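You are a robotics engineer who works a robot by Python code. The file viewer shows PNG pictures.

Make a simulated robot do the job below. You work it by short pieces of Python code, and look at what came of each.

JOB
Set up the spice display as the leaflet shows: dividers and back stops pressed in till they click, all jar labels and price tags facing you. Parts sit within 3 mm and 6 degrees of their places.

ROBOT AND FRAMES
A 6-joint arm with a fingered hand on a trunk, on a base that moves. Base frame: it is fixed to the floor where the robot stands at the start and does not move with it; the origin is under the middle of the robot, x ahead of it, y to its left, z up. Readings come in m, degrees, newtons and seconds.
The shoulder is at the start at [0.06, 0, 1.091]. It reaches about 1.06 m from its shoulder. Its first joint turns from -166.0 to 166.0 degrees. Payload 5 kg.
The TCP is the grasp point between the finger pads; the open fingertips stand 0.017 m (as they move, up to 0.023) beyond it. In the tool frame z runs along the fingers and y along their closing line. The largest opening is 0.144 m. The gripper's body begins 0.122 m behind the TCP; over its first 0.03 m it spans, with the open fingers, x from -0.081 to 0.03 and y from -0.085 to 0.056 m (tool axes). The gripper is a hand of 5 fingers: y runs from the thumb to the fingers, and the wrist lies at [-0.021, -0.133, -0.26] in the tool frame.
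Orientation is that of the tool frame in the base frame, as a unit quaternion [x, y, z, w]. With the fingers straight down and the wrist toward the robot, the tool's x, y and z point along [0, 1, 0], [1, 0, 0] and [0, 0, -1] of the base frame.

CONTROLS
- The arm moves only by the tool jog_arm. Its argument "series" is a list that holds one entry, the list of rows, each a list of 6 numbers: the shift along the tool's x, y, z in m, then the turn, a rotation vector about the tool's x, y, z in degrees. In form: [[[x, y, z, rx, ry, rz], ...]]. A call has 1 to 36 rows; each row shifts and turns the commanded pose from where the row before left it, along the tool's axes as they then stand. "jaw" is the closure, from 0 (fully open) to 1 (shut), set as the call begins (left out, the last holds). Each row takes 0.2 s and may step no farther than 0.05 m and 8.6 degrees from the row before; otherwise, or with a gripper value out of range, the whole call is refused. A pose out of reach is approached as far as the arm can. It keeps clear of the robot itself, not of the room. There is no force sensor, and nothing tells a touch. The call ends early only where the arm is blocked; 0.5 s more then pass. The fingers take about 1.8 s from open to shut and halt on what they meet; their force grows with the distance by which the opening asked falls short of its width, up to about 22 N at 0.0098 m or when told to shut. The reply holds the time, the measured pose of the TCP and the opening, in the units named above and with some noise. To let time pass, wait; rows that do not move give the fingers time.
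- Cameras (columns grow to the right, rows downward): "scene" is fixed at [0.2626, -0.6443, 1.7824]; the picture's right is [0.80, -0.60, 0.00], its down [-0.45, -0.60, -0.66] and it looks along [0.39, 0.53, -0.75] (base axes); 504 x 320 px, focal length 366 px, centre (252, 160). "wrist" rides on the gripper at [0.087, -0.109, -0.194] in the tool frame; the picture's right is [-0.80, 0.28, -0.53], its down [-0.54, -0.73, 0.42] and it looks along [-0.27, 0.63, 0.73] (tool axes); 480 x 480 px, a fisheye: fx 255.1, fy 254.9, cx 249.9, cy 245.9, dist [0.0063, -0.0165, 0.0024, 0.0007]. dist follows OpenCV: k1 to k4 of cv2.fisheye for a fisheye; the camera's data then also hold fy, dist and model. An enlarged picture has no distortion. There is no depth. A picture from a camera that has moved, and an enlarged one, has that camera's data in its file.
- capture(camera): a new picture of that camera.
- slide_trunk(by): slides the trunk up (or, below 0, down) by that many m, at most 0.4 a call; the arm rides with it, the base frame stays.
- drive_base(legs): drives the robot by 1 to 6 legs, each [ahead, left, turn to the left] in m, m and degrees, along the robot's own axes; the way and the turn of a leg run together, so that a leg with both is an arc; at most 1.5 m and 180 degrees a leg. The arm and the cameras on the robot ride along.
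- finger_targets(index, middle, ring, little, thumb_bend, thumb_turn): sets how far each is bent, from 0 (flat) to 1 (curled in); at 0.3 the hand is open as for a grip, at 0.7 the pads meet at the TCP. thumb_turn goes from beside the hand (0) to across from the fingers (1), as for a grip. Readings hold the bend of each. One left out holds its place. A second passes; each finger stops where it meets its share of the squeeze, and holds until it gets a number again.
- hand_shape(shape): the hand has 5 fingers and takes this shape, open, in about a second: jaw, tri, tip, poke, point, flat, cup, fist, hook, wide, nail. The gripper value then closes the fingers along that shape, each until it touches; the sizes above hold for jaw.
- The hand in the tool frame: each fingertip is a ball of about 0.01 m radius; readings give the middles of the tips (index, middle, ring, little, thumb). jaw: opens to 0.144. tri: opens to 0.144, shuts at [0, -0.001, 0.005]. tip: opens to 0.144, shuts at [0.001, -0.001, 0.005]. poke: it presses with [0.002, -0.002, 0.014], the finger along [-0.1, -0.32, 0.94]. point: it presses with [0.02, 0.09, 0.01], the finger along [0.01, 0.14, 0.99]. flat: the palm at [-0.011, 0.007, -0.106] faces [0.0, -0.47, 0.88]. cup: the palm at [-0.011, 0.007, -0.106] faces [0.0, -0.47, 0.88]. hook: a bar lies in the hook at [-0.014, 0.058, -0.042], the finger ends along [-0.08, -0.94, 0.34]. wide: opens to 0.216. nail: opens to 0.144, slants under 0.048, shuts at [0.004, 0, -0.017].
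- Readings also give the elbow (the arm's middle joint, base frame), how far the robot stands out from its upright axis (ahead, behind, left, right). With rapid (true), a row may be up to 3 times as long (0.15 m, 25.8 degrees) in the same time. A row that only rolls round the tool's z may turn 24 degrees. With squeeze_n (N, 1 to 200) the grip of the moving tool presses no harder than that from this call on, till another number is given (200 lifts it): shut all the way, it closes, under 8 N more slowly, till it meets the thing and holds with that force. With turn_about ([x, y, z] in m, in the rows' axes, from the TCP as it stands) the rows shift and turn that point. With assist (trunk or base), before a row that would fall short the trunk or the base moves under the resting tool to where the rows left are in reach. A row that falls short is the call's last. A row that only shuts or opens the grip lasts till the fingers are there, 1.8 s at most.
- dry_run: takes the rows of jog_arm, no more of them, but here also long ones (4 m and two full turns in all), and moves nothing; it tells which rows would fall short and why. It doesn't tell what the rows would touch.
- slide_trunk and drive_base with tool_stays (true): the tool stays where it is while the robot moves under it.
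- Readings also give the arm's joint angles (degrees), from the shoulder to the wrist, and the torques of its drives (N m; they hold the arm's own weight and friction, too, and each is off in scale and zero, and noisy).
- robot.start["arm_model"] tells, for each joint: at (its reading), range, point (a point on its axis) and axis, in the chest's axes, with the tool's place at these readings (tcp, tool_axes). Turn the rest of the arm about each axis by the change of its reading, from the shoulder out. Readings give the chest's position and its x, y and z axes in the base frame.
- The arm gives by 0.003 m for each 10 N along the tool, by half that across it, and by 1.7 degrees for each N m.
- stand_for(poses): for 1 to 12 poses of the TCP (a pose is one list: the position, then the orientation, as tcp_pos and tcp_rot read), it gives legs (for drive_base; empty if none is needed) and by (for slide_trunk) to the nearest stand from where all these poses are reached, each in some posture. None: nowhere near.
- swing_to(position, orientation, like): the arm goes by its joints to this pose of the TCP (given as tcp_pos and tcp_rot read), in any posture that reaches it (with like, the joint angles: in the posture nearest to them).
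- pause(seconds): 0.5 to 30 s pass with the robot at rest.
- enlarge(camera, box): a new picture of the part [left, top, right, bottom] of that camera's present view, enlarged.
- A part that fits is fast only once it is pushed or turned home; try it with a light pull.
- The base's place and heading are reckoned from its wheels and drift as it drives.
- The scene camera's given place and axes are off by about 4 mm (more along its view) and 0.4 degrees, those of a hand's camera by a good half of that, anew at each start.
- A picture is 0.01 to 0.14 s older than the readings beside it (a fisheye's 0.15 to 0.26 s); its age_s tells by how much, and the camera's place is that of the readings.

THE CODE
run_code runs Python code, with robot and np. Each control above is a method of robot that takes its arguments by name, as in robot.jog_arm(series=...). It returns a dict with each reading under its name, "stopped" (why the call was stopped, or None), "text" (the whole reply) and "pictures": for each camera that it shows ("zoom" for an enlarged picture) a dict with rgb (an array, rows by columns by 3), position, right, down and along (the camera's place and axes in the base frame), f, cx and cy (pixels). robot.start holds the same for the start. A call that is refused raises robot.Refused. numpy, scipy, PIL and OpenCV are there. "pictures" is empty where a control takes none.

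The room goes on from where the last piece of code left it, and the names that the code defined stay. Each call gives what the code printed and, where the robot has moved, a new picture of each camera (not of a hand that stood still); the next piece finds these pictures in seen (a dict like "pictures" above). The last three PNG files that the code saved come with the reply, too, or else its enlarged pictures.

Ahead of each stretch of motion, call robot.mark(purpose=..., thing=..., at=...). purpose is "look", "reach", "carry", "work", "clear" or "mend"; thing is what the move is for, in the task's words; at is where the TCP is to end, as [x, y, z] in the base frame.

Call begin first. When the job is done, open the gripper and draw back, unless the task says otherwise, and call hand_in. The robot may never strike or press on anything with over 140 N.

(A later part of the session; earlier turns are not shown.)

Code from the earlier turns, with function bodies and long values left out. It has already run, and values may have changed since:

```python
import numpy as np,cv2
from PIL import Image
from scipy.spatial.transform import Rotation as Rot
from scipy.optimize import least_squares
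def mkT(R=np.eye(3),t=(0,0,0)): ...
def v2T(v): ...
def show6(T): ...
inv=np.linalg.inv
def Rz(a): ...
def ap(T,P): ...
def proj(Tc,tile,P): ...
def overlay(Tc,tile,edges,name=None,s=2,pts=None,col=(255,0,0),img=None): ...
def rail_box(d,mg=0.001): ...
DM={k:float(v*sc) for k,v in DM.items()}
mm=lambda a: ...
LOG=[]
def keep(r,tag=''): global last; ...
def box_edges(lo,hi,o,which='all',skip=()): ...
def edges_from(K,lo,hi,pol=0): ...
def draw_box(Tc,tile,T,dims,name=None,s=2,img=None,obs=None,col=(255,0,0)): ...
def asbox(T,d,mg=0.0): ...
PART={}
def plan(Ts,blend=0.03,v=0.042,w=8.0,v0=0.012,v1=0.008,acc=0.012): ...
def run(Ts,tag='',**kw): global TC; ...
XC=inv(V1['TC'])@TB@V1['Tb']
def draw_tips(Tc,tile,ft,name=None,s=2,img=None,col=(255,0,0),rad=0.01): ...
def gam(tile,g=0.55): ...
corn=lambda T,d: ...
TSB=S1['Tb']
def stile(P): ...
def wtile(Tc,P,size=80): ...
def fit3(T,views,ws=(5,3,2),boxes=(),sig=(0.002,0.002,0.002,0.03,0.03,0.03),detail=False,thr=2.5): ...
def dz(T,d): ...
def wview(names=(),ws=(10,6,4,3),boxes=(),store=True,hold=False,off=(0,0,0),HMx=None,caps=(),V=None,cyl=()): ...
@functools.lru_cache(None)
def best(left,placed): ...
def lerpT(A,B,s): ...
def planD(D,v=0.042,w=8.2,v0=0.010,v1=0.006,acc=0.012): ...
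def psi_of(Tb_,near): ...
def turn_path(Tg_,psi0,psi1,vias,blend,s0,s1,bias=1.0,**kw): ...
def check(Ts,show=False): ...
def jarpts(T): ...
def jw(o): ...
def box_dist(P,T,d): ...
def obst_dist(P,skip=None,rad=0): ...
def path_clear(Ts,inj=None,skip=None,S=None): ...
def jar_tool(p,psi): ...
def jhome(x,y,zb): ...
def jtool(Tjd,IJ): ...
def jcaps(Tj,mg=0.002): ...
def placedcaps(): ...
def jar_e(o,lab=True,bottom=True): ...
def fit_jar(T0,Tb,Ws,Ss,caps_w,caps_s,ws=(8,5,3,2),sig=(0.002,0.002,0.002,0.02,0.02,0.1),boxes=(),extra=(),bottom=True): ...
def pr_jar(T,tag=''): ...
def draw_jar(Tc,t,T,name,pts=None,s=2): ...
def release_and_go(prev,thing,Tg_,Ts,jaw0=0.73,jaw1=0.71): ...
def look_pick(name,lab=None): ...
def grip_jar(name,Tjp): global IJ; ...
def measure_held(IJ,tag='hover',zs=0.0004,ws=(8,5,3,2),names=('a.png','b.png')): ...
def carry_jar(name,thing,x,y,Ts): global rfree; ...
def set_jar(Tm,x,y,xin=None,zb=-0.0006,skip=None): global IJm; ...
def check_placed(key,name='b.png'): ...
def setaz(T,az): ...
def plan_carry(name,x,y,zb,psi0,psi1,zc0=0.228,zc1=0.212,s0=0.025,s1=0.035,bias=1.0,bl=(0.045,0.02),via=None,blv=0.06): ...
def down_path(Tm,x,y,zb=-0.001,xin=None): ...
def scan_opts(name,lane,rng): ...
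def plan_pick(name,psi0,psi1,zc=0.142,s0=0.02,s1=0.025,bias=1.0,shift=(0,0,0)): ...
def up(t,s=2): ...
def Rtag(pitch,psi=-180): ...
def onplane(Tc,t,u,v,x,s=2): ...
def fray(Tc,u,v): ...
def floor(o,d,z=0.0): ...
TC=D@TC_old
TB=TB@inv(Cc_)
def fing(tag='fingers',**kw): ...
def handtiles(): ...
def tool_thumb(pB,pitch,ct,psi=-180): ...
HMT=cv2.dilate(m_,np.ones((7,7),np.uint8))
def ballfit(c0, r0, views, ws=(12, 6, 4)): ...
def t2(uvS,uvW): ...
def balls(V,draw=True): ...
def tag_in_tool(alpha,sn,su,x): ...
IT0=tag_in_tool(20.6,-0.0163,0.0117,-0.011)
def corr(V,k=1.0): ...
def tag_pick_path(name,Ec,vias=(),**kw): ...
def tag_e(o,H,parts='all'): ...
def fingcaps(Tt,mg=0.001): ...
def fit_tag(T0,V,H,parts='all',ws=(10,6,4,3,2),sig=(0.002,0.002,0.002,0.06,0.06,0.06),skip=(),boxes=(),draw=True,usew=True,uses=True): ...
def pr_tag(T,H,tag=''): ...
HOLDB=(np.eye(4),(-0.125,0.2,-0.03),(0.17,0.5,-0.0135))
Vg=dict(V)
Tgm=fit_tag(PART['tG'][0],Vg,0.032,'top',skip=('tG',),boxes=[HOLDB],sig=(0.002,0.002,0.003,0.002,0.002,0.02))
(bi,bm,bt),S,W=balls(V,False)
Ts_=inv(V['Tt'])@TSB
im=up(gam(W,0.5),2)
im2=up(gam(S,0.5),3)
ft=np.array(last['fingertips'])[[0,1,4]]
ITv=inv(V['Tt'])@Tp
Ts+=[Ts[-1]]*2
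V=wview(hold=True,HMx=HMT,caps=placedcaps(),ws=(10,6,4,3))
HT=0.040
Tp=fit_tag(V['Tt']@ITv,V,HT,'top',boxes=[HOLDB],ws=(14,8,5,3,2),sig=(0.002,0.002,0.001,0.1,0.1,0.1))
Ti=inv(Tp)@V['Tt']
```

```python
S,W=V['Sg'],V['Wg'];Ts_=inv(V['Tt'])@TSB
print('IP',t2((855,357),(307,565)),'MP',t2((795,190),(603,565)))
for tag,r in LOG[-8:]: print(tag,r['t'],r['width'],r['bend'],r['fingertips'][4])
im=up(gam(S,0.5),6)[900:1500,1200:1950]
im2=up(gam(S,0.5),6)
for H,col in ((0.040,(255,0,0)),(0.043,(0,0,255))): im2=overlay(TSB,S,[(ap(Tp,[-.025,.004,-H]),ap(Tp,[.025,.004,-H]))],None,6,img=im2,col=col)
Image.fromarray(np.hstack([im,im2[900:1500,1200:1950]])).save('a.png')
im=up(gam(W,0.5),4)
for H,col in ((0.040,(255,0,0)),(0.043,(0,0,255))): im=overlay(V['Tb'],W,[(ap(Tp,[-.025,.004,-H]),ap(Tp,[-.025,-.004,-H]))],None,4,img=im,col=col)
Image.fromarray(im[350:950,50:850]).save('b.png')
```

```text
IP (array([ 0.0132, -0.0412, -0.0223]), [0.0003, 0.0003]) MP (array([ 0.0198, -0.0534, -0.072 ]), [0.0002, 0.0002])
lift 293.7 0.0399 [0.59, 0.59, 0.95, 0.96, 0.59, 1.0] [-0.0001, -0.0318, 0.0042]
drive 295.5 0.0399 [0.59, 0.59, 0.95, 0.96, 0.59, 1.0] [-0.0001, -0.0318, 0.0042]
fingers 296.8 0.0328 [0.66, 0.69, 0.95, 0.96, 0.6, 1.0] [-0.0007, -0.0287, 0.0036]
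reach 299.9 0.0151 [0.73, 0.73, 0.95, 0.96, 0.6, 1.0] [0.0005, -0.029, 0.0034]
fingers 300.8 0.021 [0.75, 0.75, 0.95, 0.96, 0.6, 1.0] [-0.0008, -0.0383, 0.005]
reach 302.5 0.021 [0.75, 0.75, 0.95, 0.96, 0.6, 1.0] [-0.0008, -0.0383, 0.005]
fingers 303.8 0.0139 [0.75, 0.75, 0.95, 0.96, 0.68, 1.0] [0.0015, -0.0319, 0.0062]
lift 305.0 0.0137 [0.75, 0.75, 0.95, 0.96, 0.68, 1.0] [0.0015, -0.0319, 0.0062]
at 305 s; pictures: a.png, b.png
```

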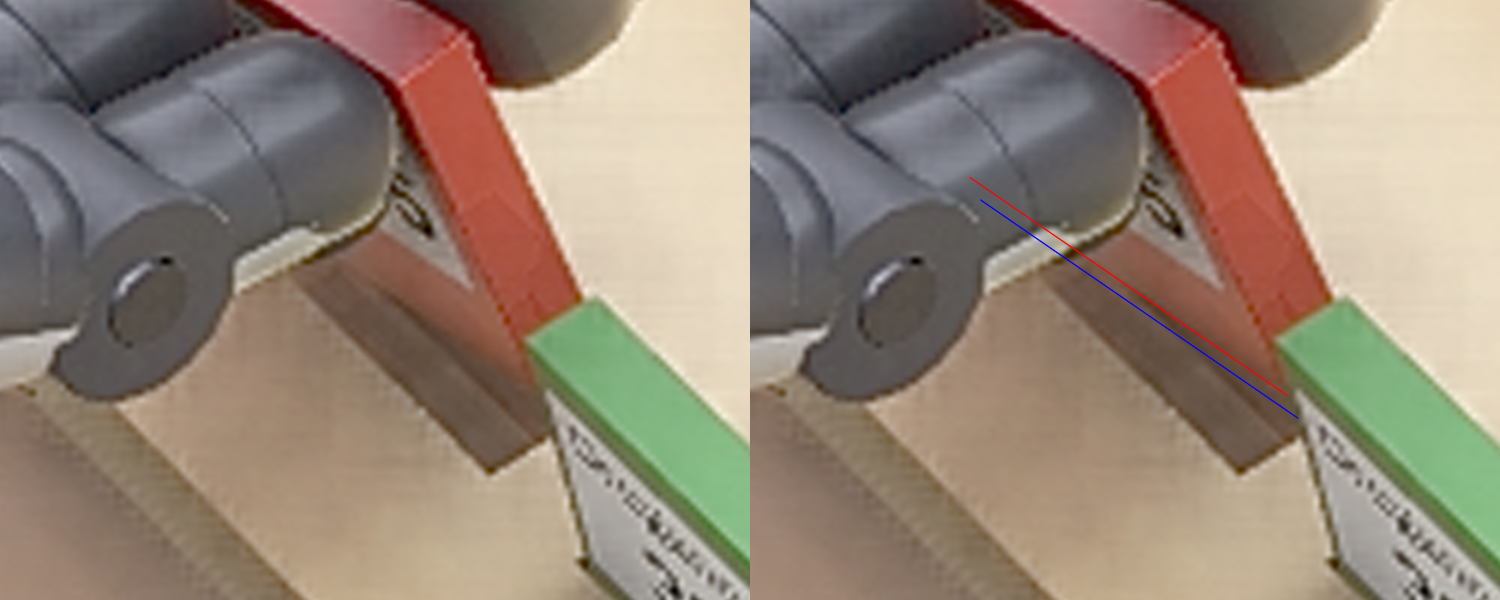

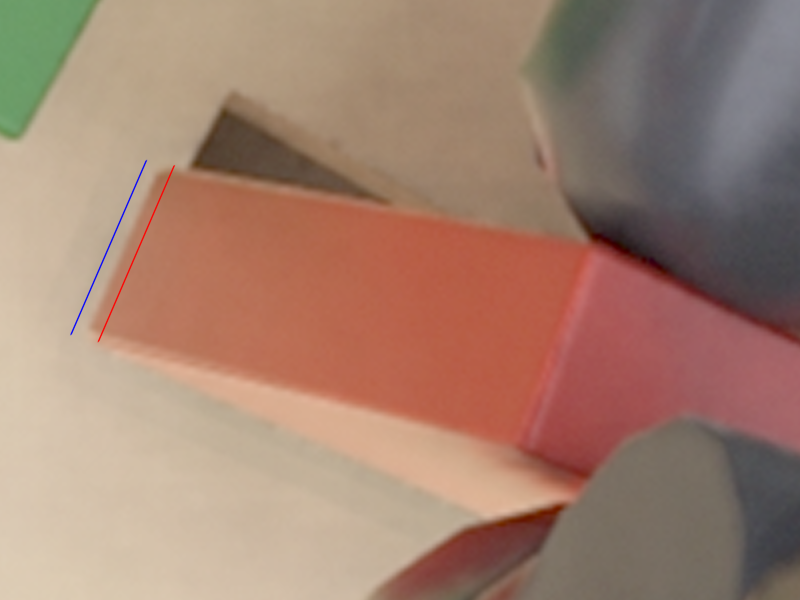

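```python
HT=0.042;ITv=inv(V['Tt'])@Tp
r=fing(thumb_bend=0.645)
V=wview(hold=True,HMx=HMT,caps=placedcaps(),ws=(10,6,4,3))
Tp=fit_tag(V['Tt']@ITv,V,HT,'all',boxes=[HOLDB],ws=(14,8,5,3,2),sig=(0.002,0.002,0.001,0.1,0.1,0.1));pr_tag(Tp,HT,'tag')
Ti=inv(Tp)@V['Tt'];print('tips in tag',mm(ap(Ti,np.array(last['fingertips'])[[0,1,4]])),'change',show6(inv(V['Tt']@ITv)@Tp))
```

```text
fingers t 306.3 None w 0.0097 [0.75, 0.75, 0.95, 0.96, 0.64, 1.0] [[8.3, -5.0, -3.3], [-13.6, -3.7, -7.3], [-34.6, -10.0, -79.1], [-51.4, -11.5, -88.5], [2.2, -26.8, 5.8]]
wrist pnp n 1738 med 0.28 inl 0.73 tool-cmd [ 1.97 -1.16  0.6  -0.11  0.09 -0.04] tiles 11
   edges [(0, 0, 4, 1.0, 0.5), (0, 2, 7, 0.6, 0.4), (0, 4, 1, 0.1, 1.0), (0, 6, 1, 0.8, 1.0), (0, 7, 7, 0.0, 0.4), (1, 0, 17, 0.8, 0.5), (1, 1, 17, -0.4, 0.8), (1, 2, 10, -0.2, 0.4), (1, 5, 1, 0.9, 1.0), (1, 6, 16, -0.2, 0.9), (1, 7, 17, -0.1, 1.0), (1, 8, 5, 1.1, 0.4)]
tag top [-94.5 322.3  34.4] bottom [-86.9 316.6  -6.5] lean fwd 11.1 roll 7.1 yaw -5.0
tips in tag [[-24.5  11.6  -5.4]
 [ -3.4  14.9   1.3]
 [-16.3 -11.   -9.7]] change [ 2.9  -0.79  1.44 -6.47 -0.36 -9.78]
at 306 s; pictures: scene, wrist, a.png, b.png
```

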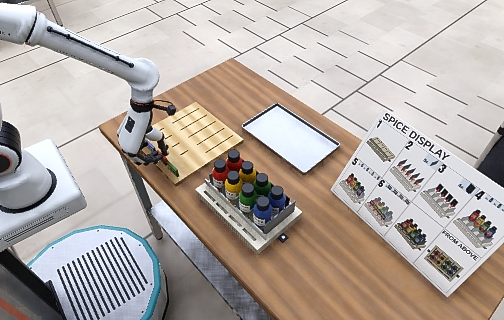

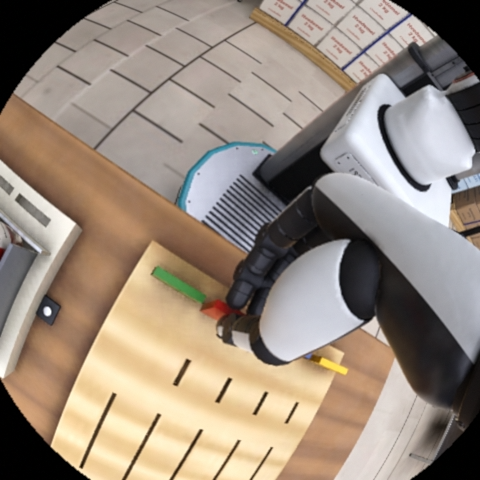

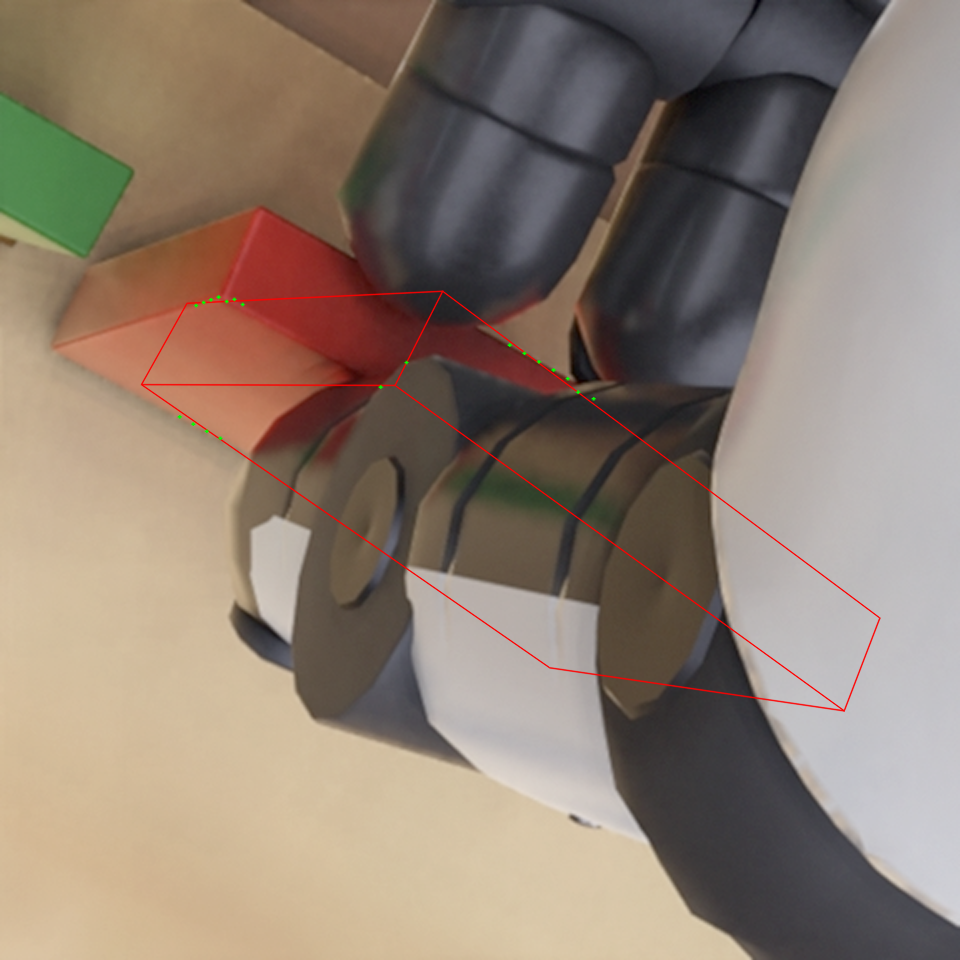

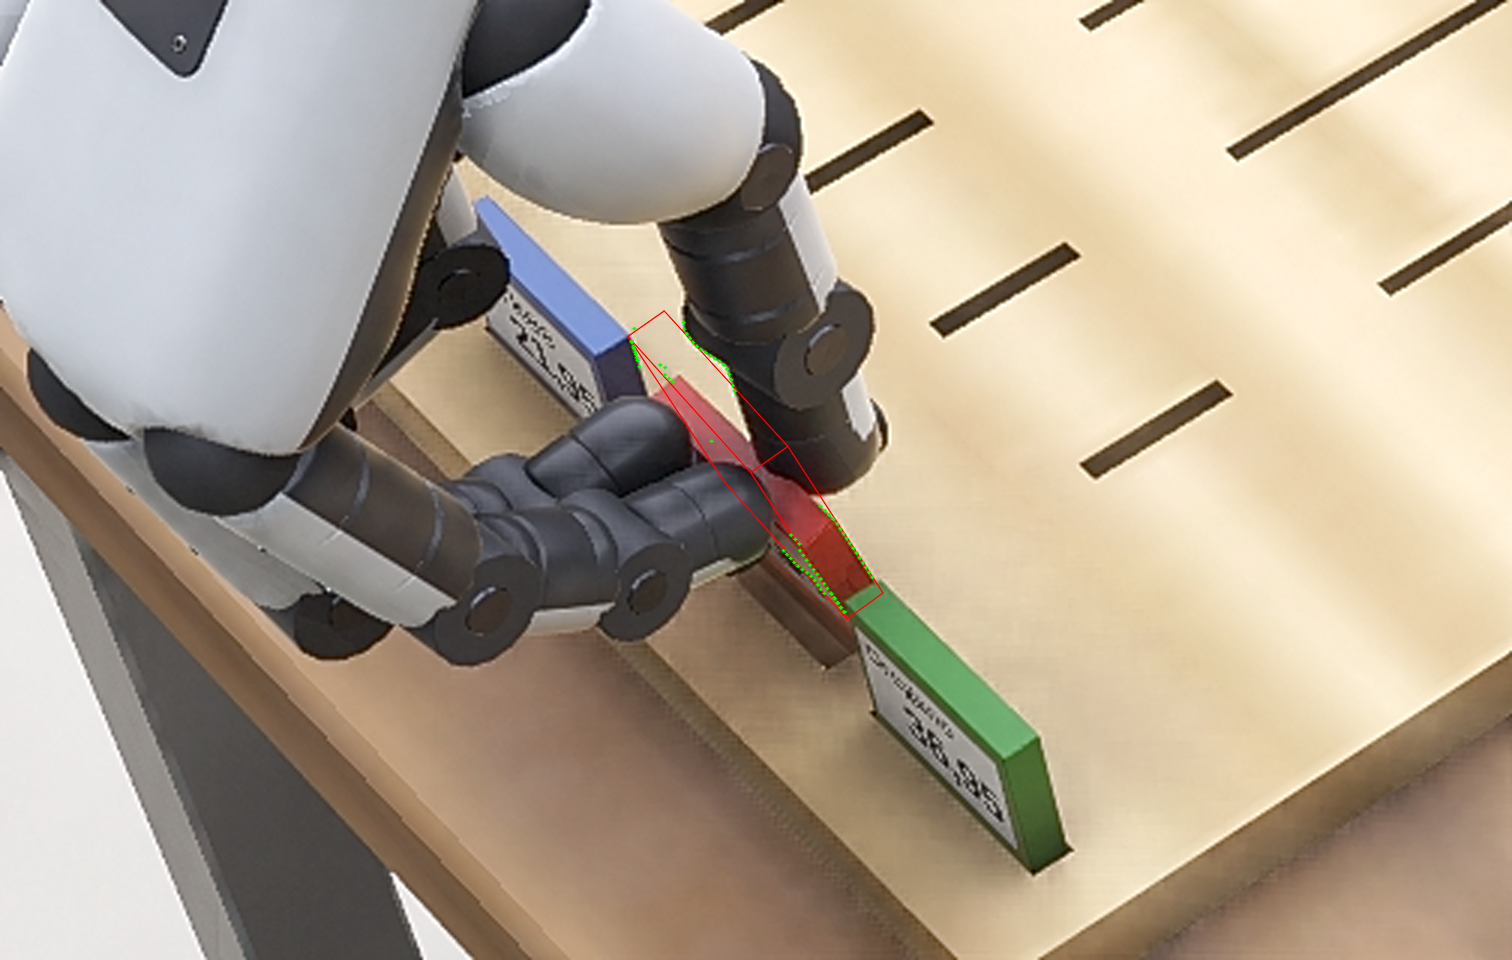

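```python
S,W=V['Sg'],V['Wg']
def fitpts(T0,obs):
    def f(x):
        T=T0@v2T(x);return np.concatenate([proj(Tc,t,ap(T,P))*s-uv for Tc,t,s,P,uv in obs])
    s_=least_squares(f,np.zeros(6),x_scale=1e-3);print('res',s_.fun.round(1));return T0@v2T(s_.x)
H=HT
obs=[(V['Tb'],W,2,[-.025,.004,0],(261,208)),(V['Tb'],W,2,[-.025,-.004,0],(222,299)),(V['Tb'],W,2,[-.025,-.004,-H],(54,346)),
     (TSB,S,3,[-.025,.004,0],(806,551)),(TSB,S,3,[-.025,-.004,0],(833,522)),(TSB,S,3,[.025,-.004,0],(680,376))]
T1=fitpts(Tp,obs);pr_tag(T1,H,'pts')
Tp=fit_tag(T1,V,HT,'all',boxes=[HOLDB],ws=(6,4,3,2),sig=(0.002,0.002,0.002,0.1,0.1,0.1));pr_tag(Tp,HT,'tag')
print('bottom corners',mm(ap(Tp,[[x,y,-H] for x in(-.025,.025) for y in(.004,-.004)])))
Ti=inv(Tp)@V['Tt'];print('tips in tag',mm(ap(Ti,np.array(last['fingertips'])[[0,1,4]])),'in B',mm(ap(V['Tt'],np.array(last['fingertips'])[[0,1,4]])))
```

```text
res [ 2.  -1.4 -1.6  1.6 -0.6  0.  -3.6  0.4  4.3  0.8 -1.4 -0.7]
pts top [-97.1 310.4  26.7] bottom [-89.2 310.7 -14.5] lean fwd 10.9 roll -0.2 yaw 1.3
   edges [(0, 0, 12, -0.0, 1.0), (0, 1, 7, 0.4, 0.9), (0, 2, 8, -0.7, 1.0), (0, 3, 2, -0.7, 0.5), (0, 4, 5, -1.0, 0.6), (0, 6, 28, 0.3, 0.9), (0, 7, 28, 0.2, 1.0), (1, 0, 21, -0.2, 1.0), (1, 2, 3, -1.1, 0.0), (1, 4, 5, -0.8, 0.8), (1, 5, 2, 0.4, 1.0), (1, 6, 13, -0.1, 1.0), (1, 7, 14, -0.1, 1.0)]
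tag top [-96.9 310.1  26.9] bottom [-88.7 310.5 -14.3] lean fwd 11.3 roll -0.3 yaw 1.0
bottom corners [[-92.2 285.5 -15.3]
 [-84.4 285.6 -13.7]
 [-93.1 335.4 -15. ]
 [-85.3 335.6 -13.4]]
tips in tag [[-11.8   9.5   5.1]
 [ 10.2  11.1   8.6]
 [ -6.1 -13.6  -0.5]] in B [[-107.   298.1   29.9]
 [-109.7  320.    33.2]
 [ -83.4  304.2   29. ]]
at 306 s; pictures: a.png, b.png
```

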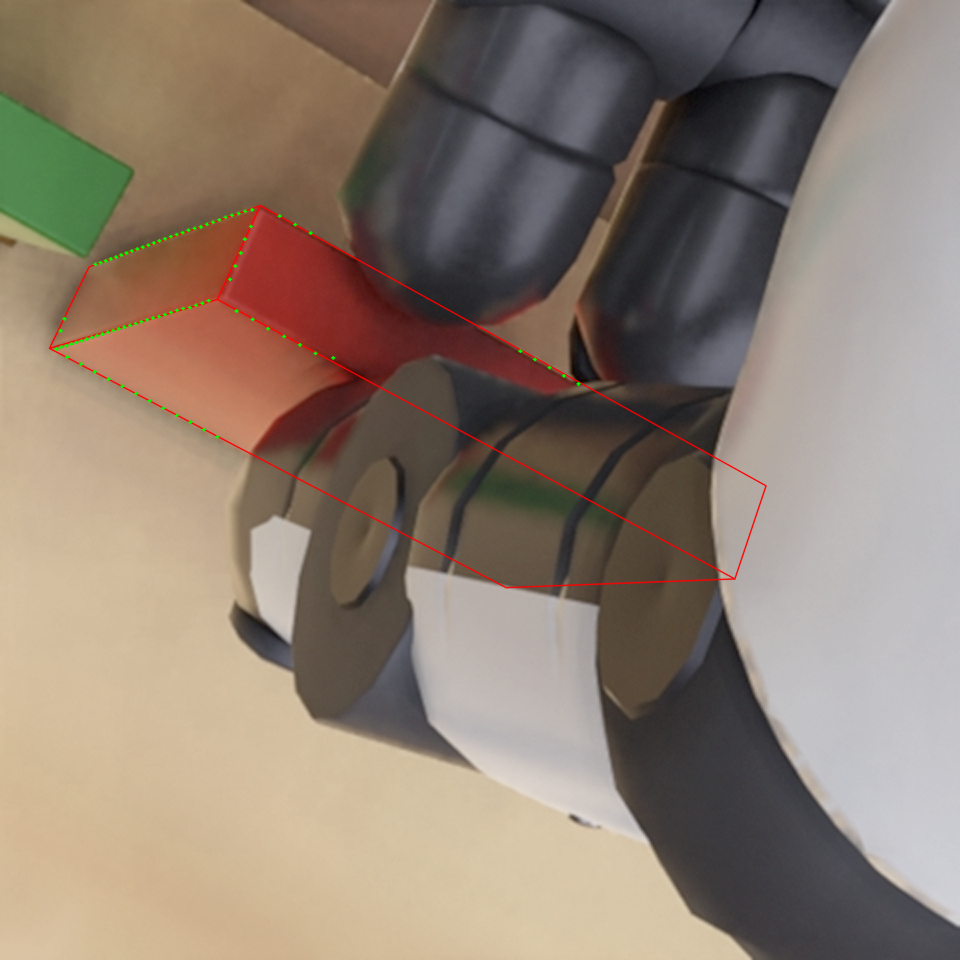

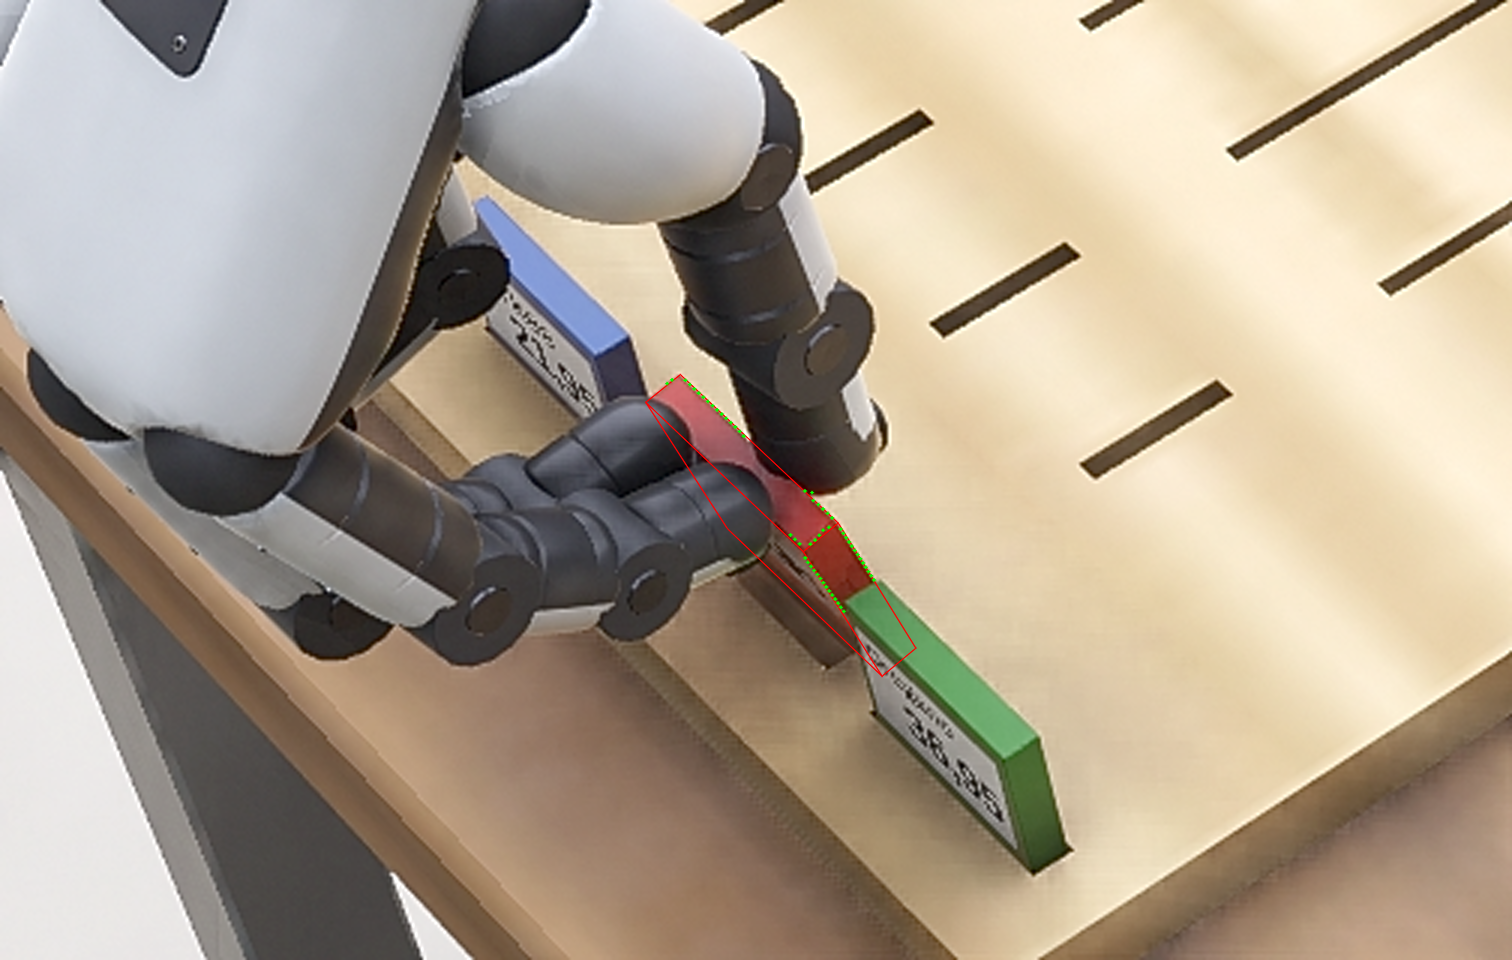

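```python
robot.mark(purpose='mend',thing='red price tag',at=[float(x) for x in TC[:3,3]+TB[:3,:3]@[0.008,0,-0.008]])
def shB(T,d): return TB@mkT(t=d)@inv(TB)@T
Ts=[shB(TC,(d,0,0)) for d in (0.0015,0.004,0.0065,0.008,0.008,0.008)]
Tprev=Tp.copy()
run(Ts,'upright',squeeze_n=12);print(last['bend'],last['fingertips'])
V=wview(hold=True,HMx=HMT,caps=placedcaps(),ws=(10,6,4,3))
T0_=mkT(Rz(91),(-0.0889,0.3103,0.0275))
Tp=fit_tag(T0_,V,HT,'all',boxes=[HOLDB],ws=(14,8,5,3,2),sig=(0.002,0.002,0.0005,0.1,0.02,0.1));pr_tag(Tp,HT,'tag')
Ti=inv(Tp)@V['Tt'];print('tips in tag',mm(ap(Ti,np.array(last['fingertips'])[[0,1,4]])))
```

```text
upright t 307.9 stopped None read-cmd(tool) [ 2.32  1.58 -2.15  0.15  0.16  0.19] w 0.0104 q [ 11.1   8.4 124.  -26.1  74.6 145.2] chest z 1.0911
[0.75, 0.75, 0.95, 0.96, 0.69, 1.0] [[0.0067, -0.0048, -0.0033], [-0.0138, -0.0041, -0.0091], [-0.0346, -0.01, -0.0791], [-0.0514, -0.0115, -0.0885], [0.0002, -0.027, 0.0069]]
wrist pnp n 1765 med 0.28 inl 0.71 tool-cmd [ 2.32 -1.47 -1.02  0.06  0.02 -0.03] tiles 11
   edges [(0, 1, 8, 0.2, 1.0), (0, 2, 10, -0.8, 0.5), (0, 4, 5, 0.4, 0.8), (0, 6, 28, -0.3, 0.6), (0, 7, 28, -0.2, 1.0), (1, 0, 21, -0.2, 1.0), (1, 2, 4, -1.3, 0.0), (1, 4, 5, -0.2, 1.0), (1, 5, 1, -0.1, 1.0), (1, 6, 18, -0.0, 1.0), (1, 7, 12, 2.3, 0.1)]
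tag top [-88.7 310.6  27.3] bottom [-88.6 311.1 -14.7] lean fwd 0.1 roll -0.6 yaw 1.6
tips in tag [[-10.9  11.2   4.3]
 [  9.7  13.3   9.3]
 [ -5.1 -13.4   2.5]]
at 308 s; pictures: scene, wrist, a.png, b.png
```

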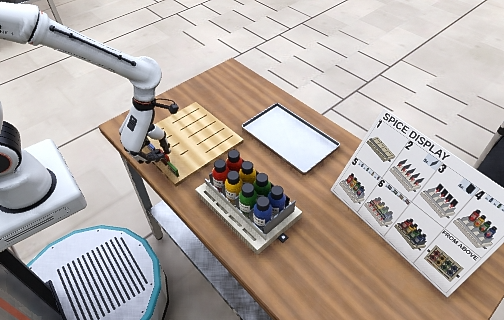

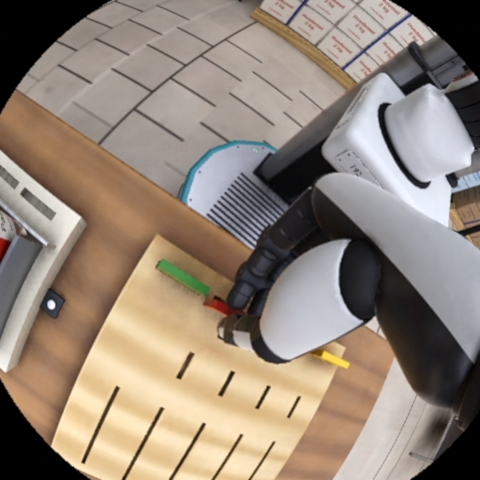

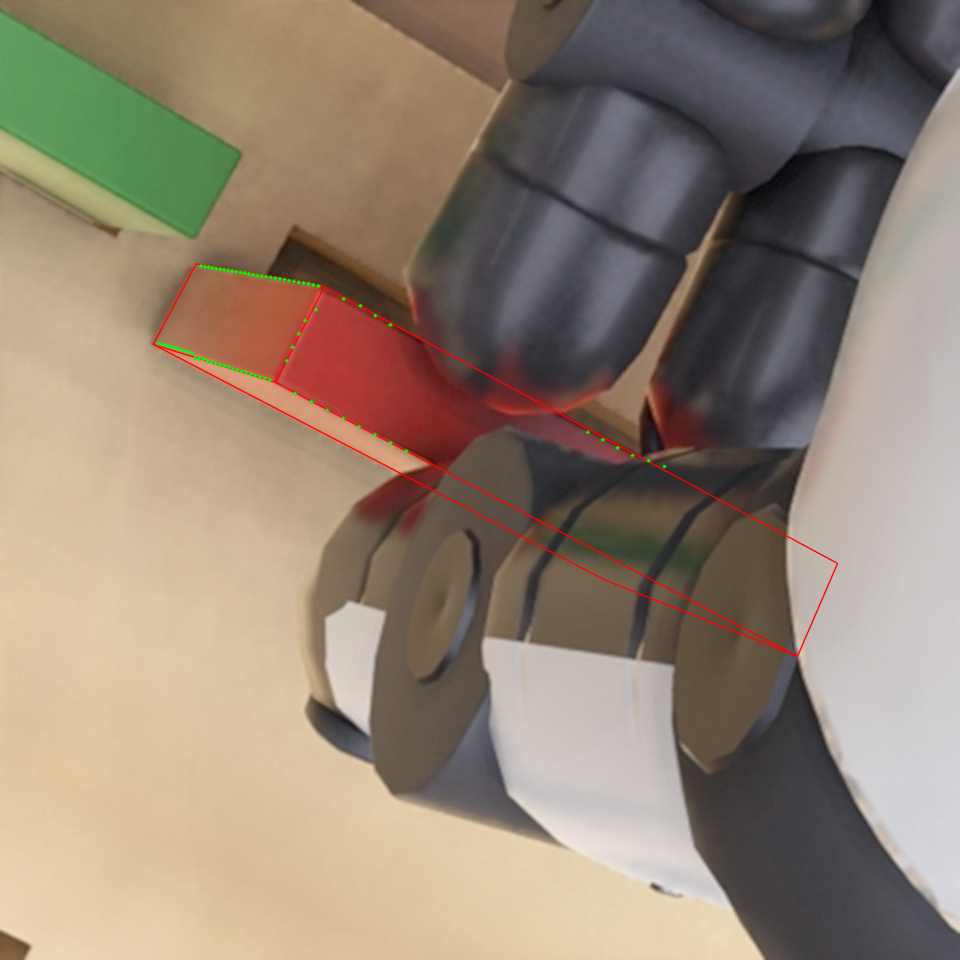

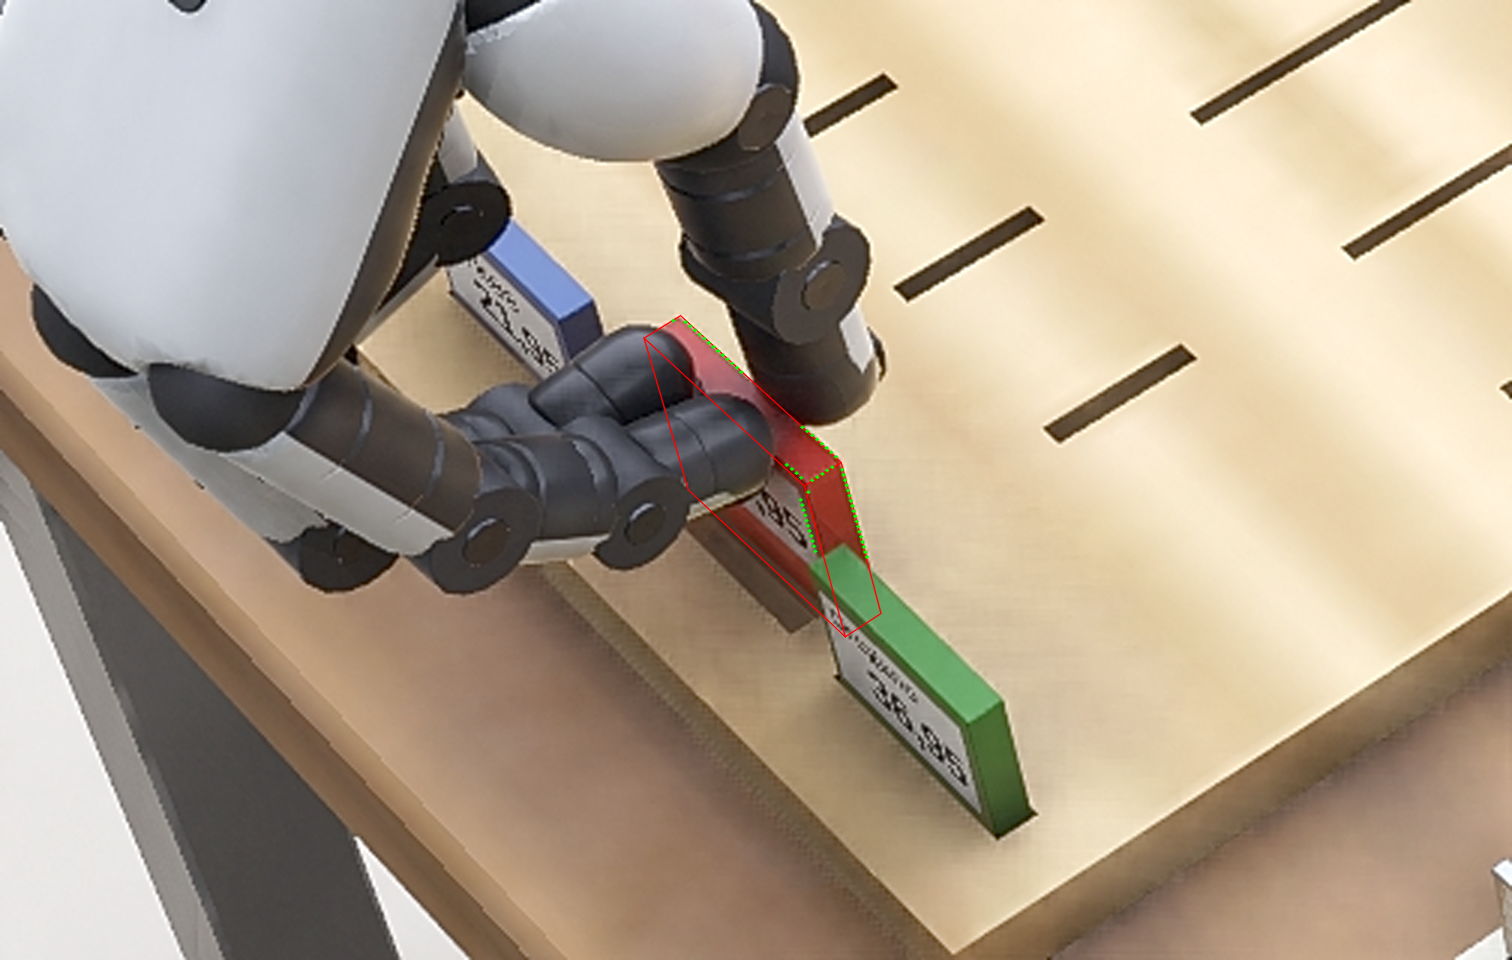

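```python
r=fing(index=0.742,middle=0.742,thumb_bend=0.575)
V=wview(hold=True,HMx=HMT,caps=placedcaps(),ws=(10,6,4,3))
Tp=fit_tag(Tp,V,HT,'all',boxes=[HOLDB],ws=(14,8,5,3,2),sig=(0.002,0.002,0.0005,0.1,0.02,0.1));pr_tag(Tp,HT,'tag')
Ti=inv(Tp)@V['Tt'];print('tips in tag',mm(ap(Ti,np.array(last['fingertips'])[[0,1,4]])))
(bi,bm,bt),S,W=balls(V,False);Ts_=inv(V['Tt'])@TSB
im=up(gam(W,0.5),2);im2=up(gam(S,0.5),3)
for c,r_ in (bi,bm,bt): draw_tips(XC,W,[c],None,2,img=im,rad=r_);draw_tips(Ts_,S,[c],None,3,img=im2,rad=r_)
Image.fromarray(np.hstack([im[250:900,50:650],im2[200:850,600:1200]])).save('c.png')
```

```text
fingers t 309.2 None w 0.0243 [0.74, 0.74, 0.95, 0.96, 0.57, 1.0] [[7.5, -3.6, -3.5], [-14.0, -0.5, -6.2], [-34.6, -10.0, -79.1], [-51.4, -11.5, -88.5], [0.2, -41.3, 5.1]]
wrist pnp n 1720 med 0.27 inl 0.71 tool-cmd [ 2.11 -0.47  1.33 -0.16  0.06 -0.01] tiles 11
   edges [(0, 0, 26, -0.0, 1.0), (0, 1, 24, -1.3, 0.2), (0, 3, 5, 0.5, 0.8), (0, 5, 28, -0.7, 1.0), (0, 6, 28, -0.4, 0.9), (1, 0, 33, -0.1, 1.0), (1, 2, 22, -0.2, 1.0), (1, 4, 5, -1.2, 0.0), (1, 5, 5, -0.0, 1.0), (1, 6, 19, -0.1, 1.0), (1, 7, 12, 1.1, 0.5), (1, 8, 2, -0.1, 1.0)]
tag top [-86.8 310.7  27.1] bottom [-88.7 311.5 -14.8] lean fwd -2.6 roll -1.1 yaw 1.9
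tips in tag [[-11.4  14.5   1.1]
 [ 10.2  17.6   2. ]
 [ -5.3 -23.8   7.8]]
ball [ 6.7 -4.3 -2.9] r 9.3 [32, 26] 0.3
ball [-11.5  -3.4  -8.1] r 8.9 [20, 25] 0.32
ball [ -1.9 -42.5   6.3] r 12.0 [19, 30] 0.15
at 309 s; pictures: scene, wrist, a.png, b.png, c.png
```

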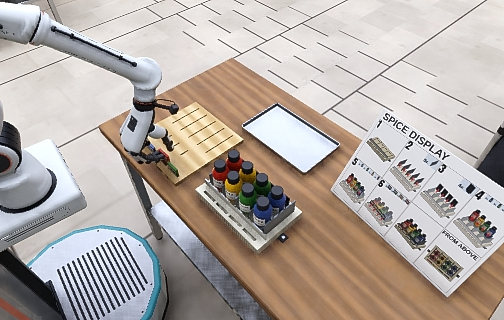

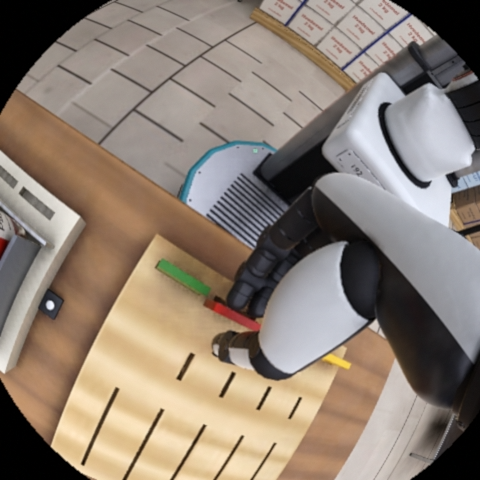

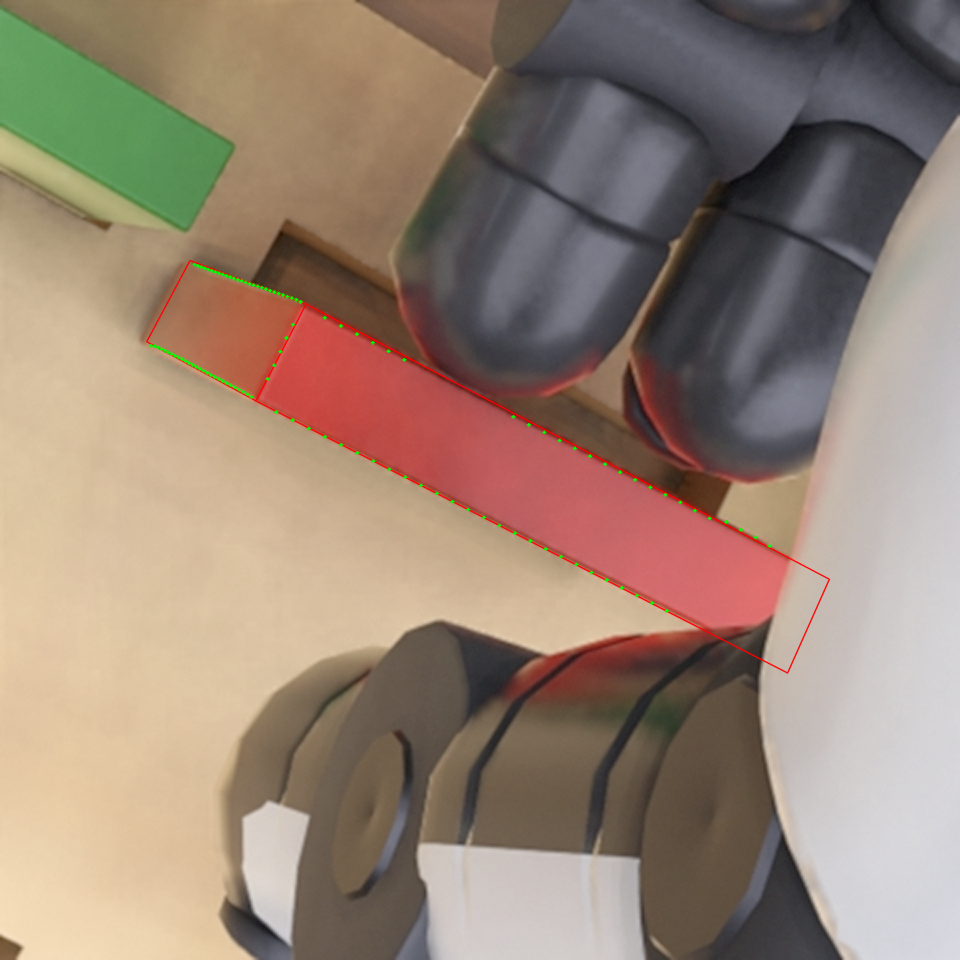

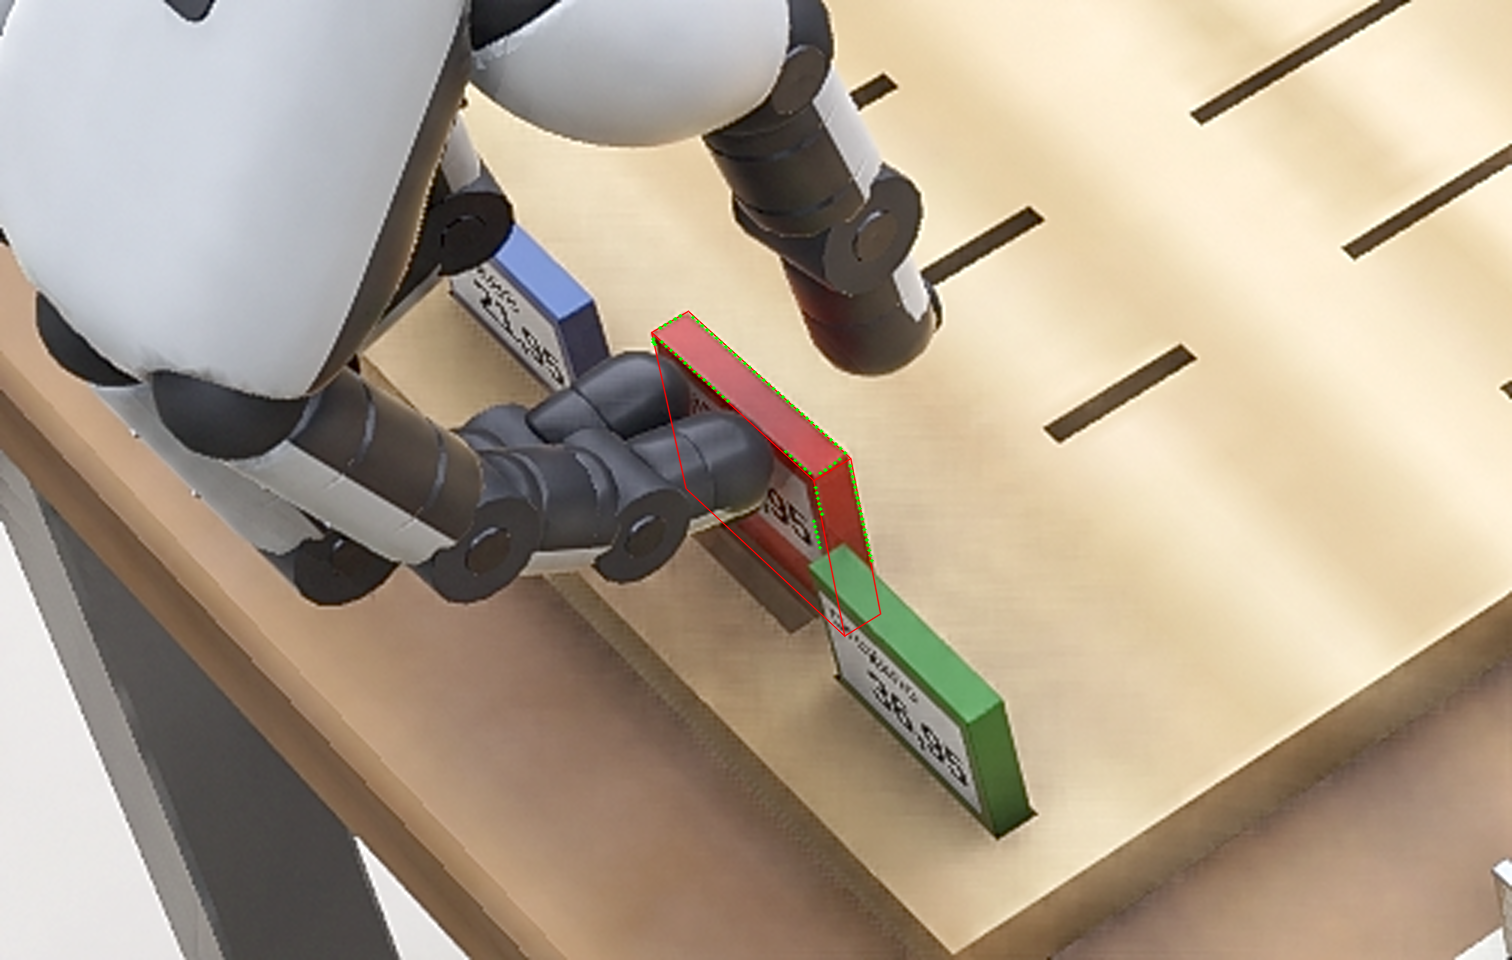

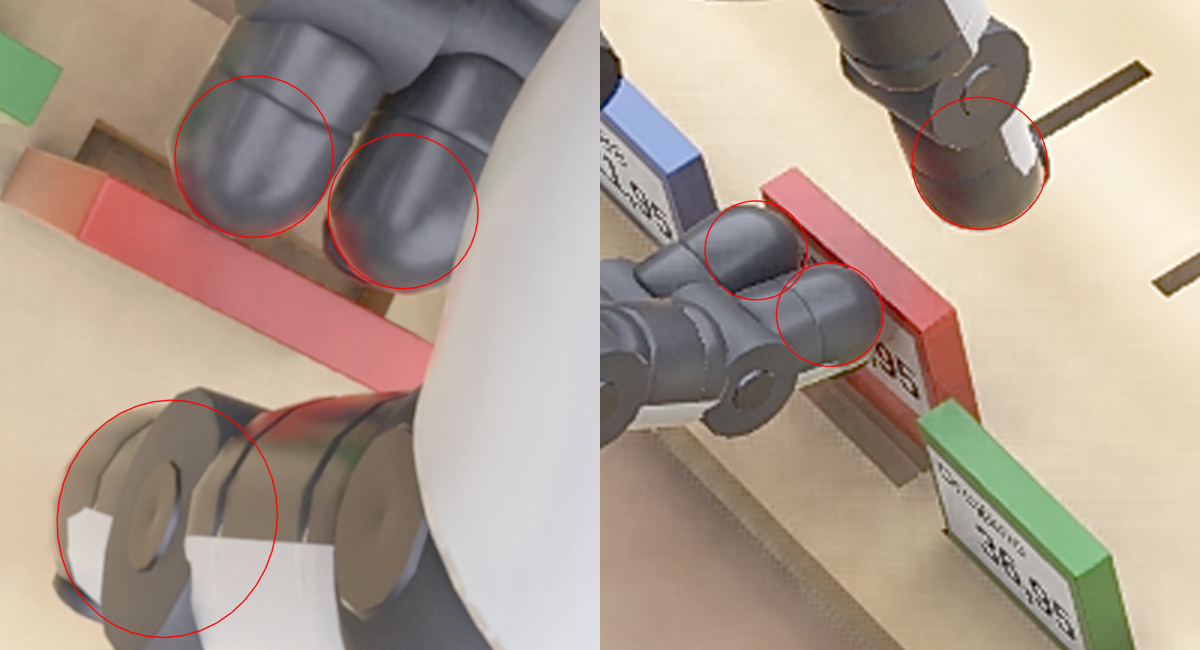

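```python
def grip_pose(Ttag,ci,alpha=18,yaw=-5,pin=(-0.0155,0.0145,-0.007)):
    R=Rz(90).T@Rz(yaw)@Rtag(alpha);return Ttag@mkT(R,np.array(pin)-R@ci)
Tup=mkT(Rz(91.7),(-0.0886,0.3110,0.0273))
ci=np.array([0.0073,-0.0039,-0.0033])
Gd=grip_pose(Tup,ci);Ec=inv(TC)@TB@V['Tt']
Tg_=TB@Gd@inv(Ec)
BALLS=np.array([np.r_[ci,0.0097],[-0.014,-0.001,-0.0062,0.01],[0,-0.0415,0.0055,0.0112]])
print('in tag',mm(ap(inv(Tup)@Gd,BALLS[:,:3])))
Ts=plan([TC,shB(TC,(-0.004,0,0)),shB(Tg_,(-0.0018,0,0.0005)),Tg_],blend=0.0015,v=0.005,w=2,v0=0.003,v1=0.0015,acc=0.003);Ts+=[Ts[-1]]*2
for T in Ts: print(mm(ap(inv(Tup)@inv(TB)@T@Ec,BALLS[:,:3])).tolist())
assert check(Ts)
run(Ts,'regrip')
def look_tag(T0_,hold=True,sig=(0.002,0.002,0.0005,0.1,0.02,0.1),parts='all',ws=(14,8,5,3,2),tag='tag',skip=(),H=None):
    H=HT if H is None else H
    V=wview(hold=hold,HMx=HMT,caps=placedcaps(),ws=(10,6,4,3))
    T0_=T0_(V) if callable(T0_) else T0_
    Tp=fit_tag(T0_,V,H,parts,boxes=[HOLDB,(np.eye(4),(-.09,-.14,-.03),(.09,.14,0.0002))],ws=ws,sig=sig,skip=skip);pr_tag(Tp,HT,tag)
    print('tips in tag',mm(ap(inv(Tp)@V['Tt'],np.array(last['fingertips'])[[0,1,4]])).tolist(),last['bend']);return Tp,V
Tp,V=look_tag(Tup)
```

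```text
in tag [[-15.5  14.5  -7. ]
 [  6.   16.3  -5.1]
 [-11.6 -24.5  -3.8]]
[[-11.6, 14.9, 1.3], [9.8, 18.0, 3.0], [-5.4, -23.6, 6.2]]
[[-12.9, 16.2, -1.4], [8.6, 18.9, 0.3], [-7.5, -22.5, 2.9]]
[[-14.4, 16.3, -4.4], [7.1, 18.4, -2.5], [-9.8, -22.6, -0.7]]
[[-15.4, 15.9, -6.5], [6.2, 17.7, -4.6], [-11.4, -23.1, -3.2]]
[[-15.5, 14.5, -7.0], [6.0, 16.3, -5.1], [-11.6, -24.5, -3.8]]
[[-15.5, 14.5, -7.0], [6.0, 16.3, -5.1], [-11.6, -24.5, -3.8]]
[[-15.5, 14.5, -7.0], [6.0, 16.3, -5.1], [-11.6, -24.5, -3.8]]
rows 7 end [ 11.  12. 122. -26.  76. 147.] max step [0. 1. 1. 0. 1. 1.] min|j5| 74.0 elbow 122.0 125.0 err 0.0
every row is in reach
regrip t 310.8 stopped None read-cmd(tool) [ 1.02  0.4  -1.5   0.18  0.13  0.12] w 0.0206 q [ 11.5  11.3 122.3 -26.3  76.2 147.2] chest z 1.0911
wrist pnp n 1426 med 0.31 inl 0.73 tool-cmd [ 2.16 -1.25  0.75  0.13 -0.02  0.  ] tiles 9
   edges [(0, 1, 16, -0.2, 1.0), (0, 2, 23, -0.7, 0.9), (0, 4, 5, 0.1, 1.0), (0, 6, 28, -0.4, 0.7), (0, 7, 28, -0.1, 1.0), (1, 0, 33, -0.2, 1.0), (1, 2, 33, -0.2, 1.0), (1, 4, 5, -1.2, 0.4), (1, 5, 5, 0.1, 1.0), (1, 6, 19, -0.3, 1.0), (1, 7, 12, -0.6, 1.0), (1, 8, 8, 0.1, 1.0)]
tag top [-88.1 310.6  27.3] bottom [-88.3 310.9 -14.7] lean fwd -0.3 roll -0.4 yaw 1.7
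tips in tag [[-14.8, 15.9, -6.6], [5.8, 15.6, -5.1], [-10.7, -19.6, -4.5]] [0.74, 0.74, 0.95, 0.96, 0.58, 1.0]
at 311 s; pictures: scene, wrist, a.png, b.png
```

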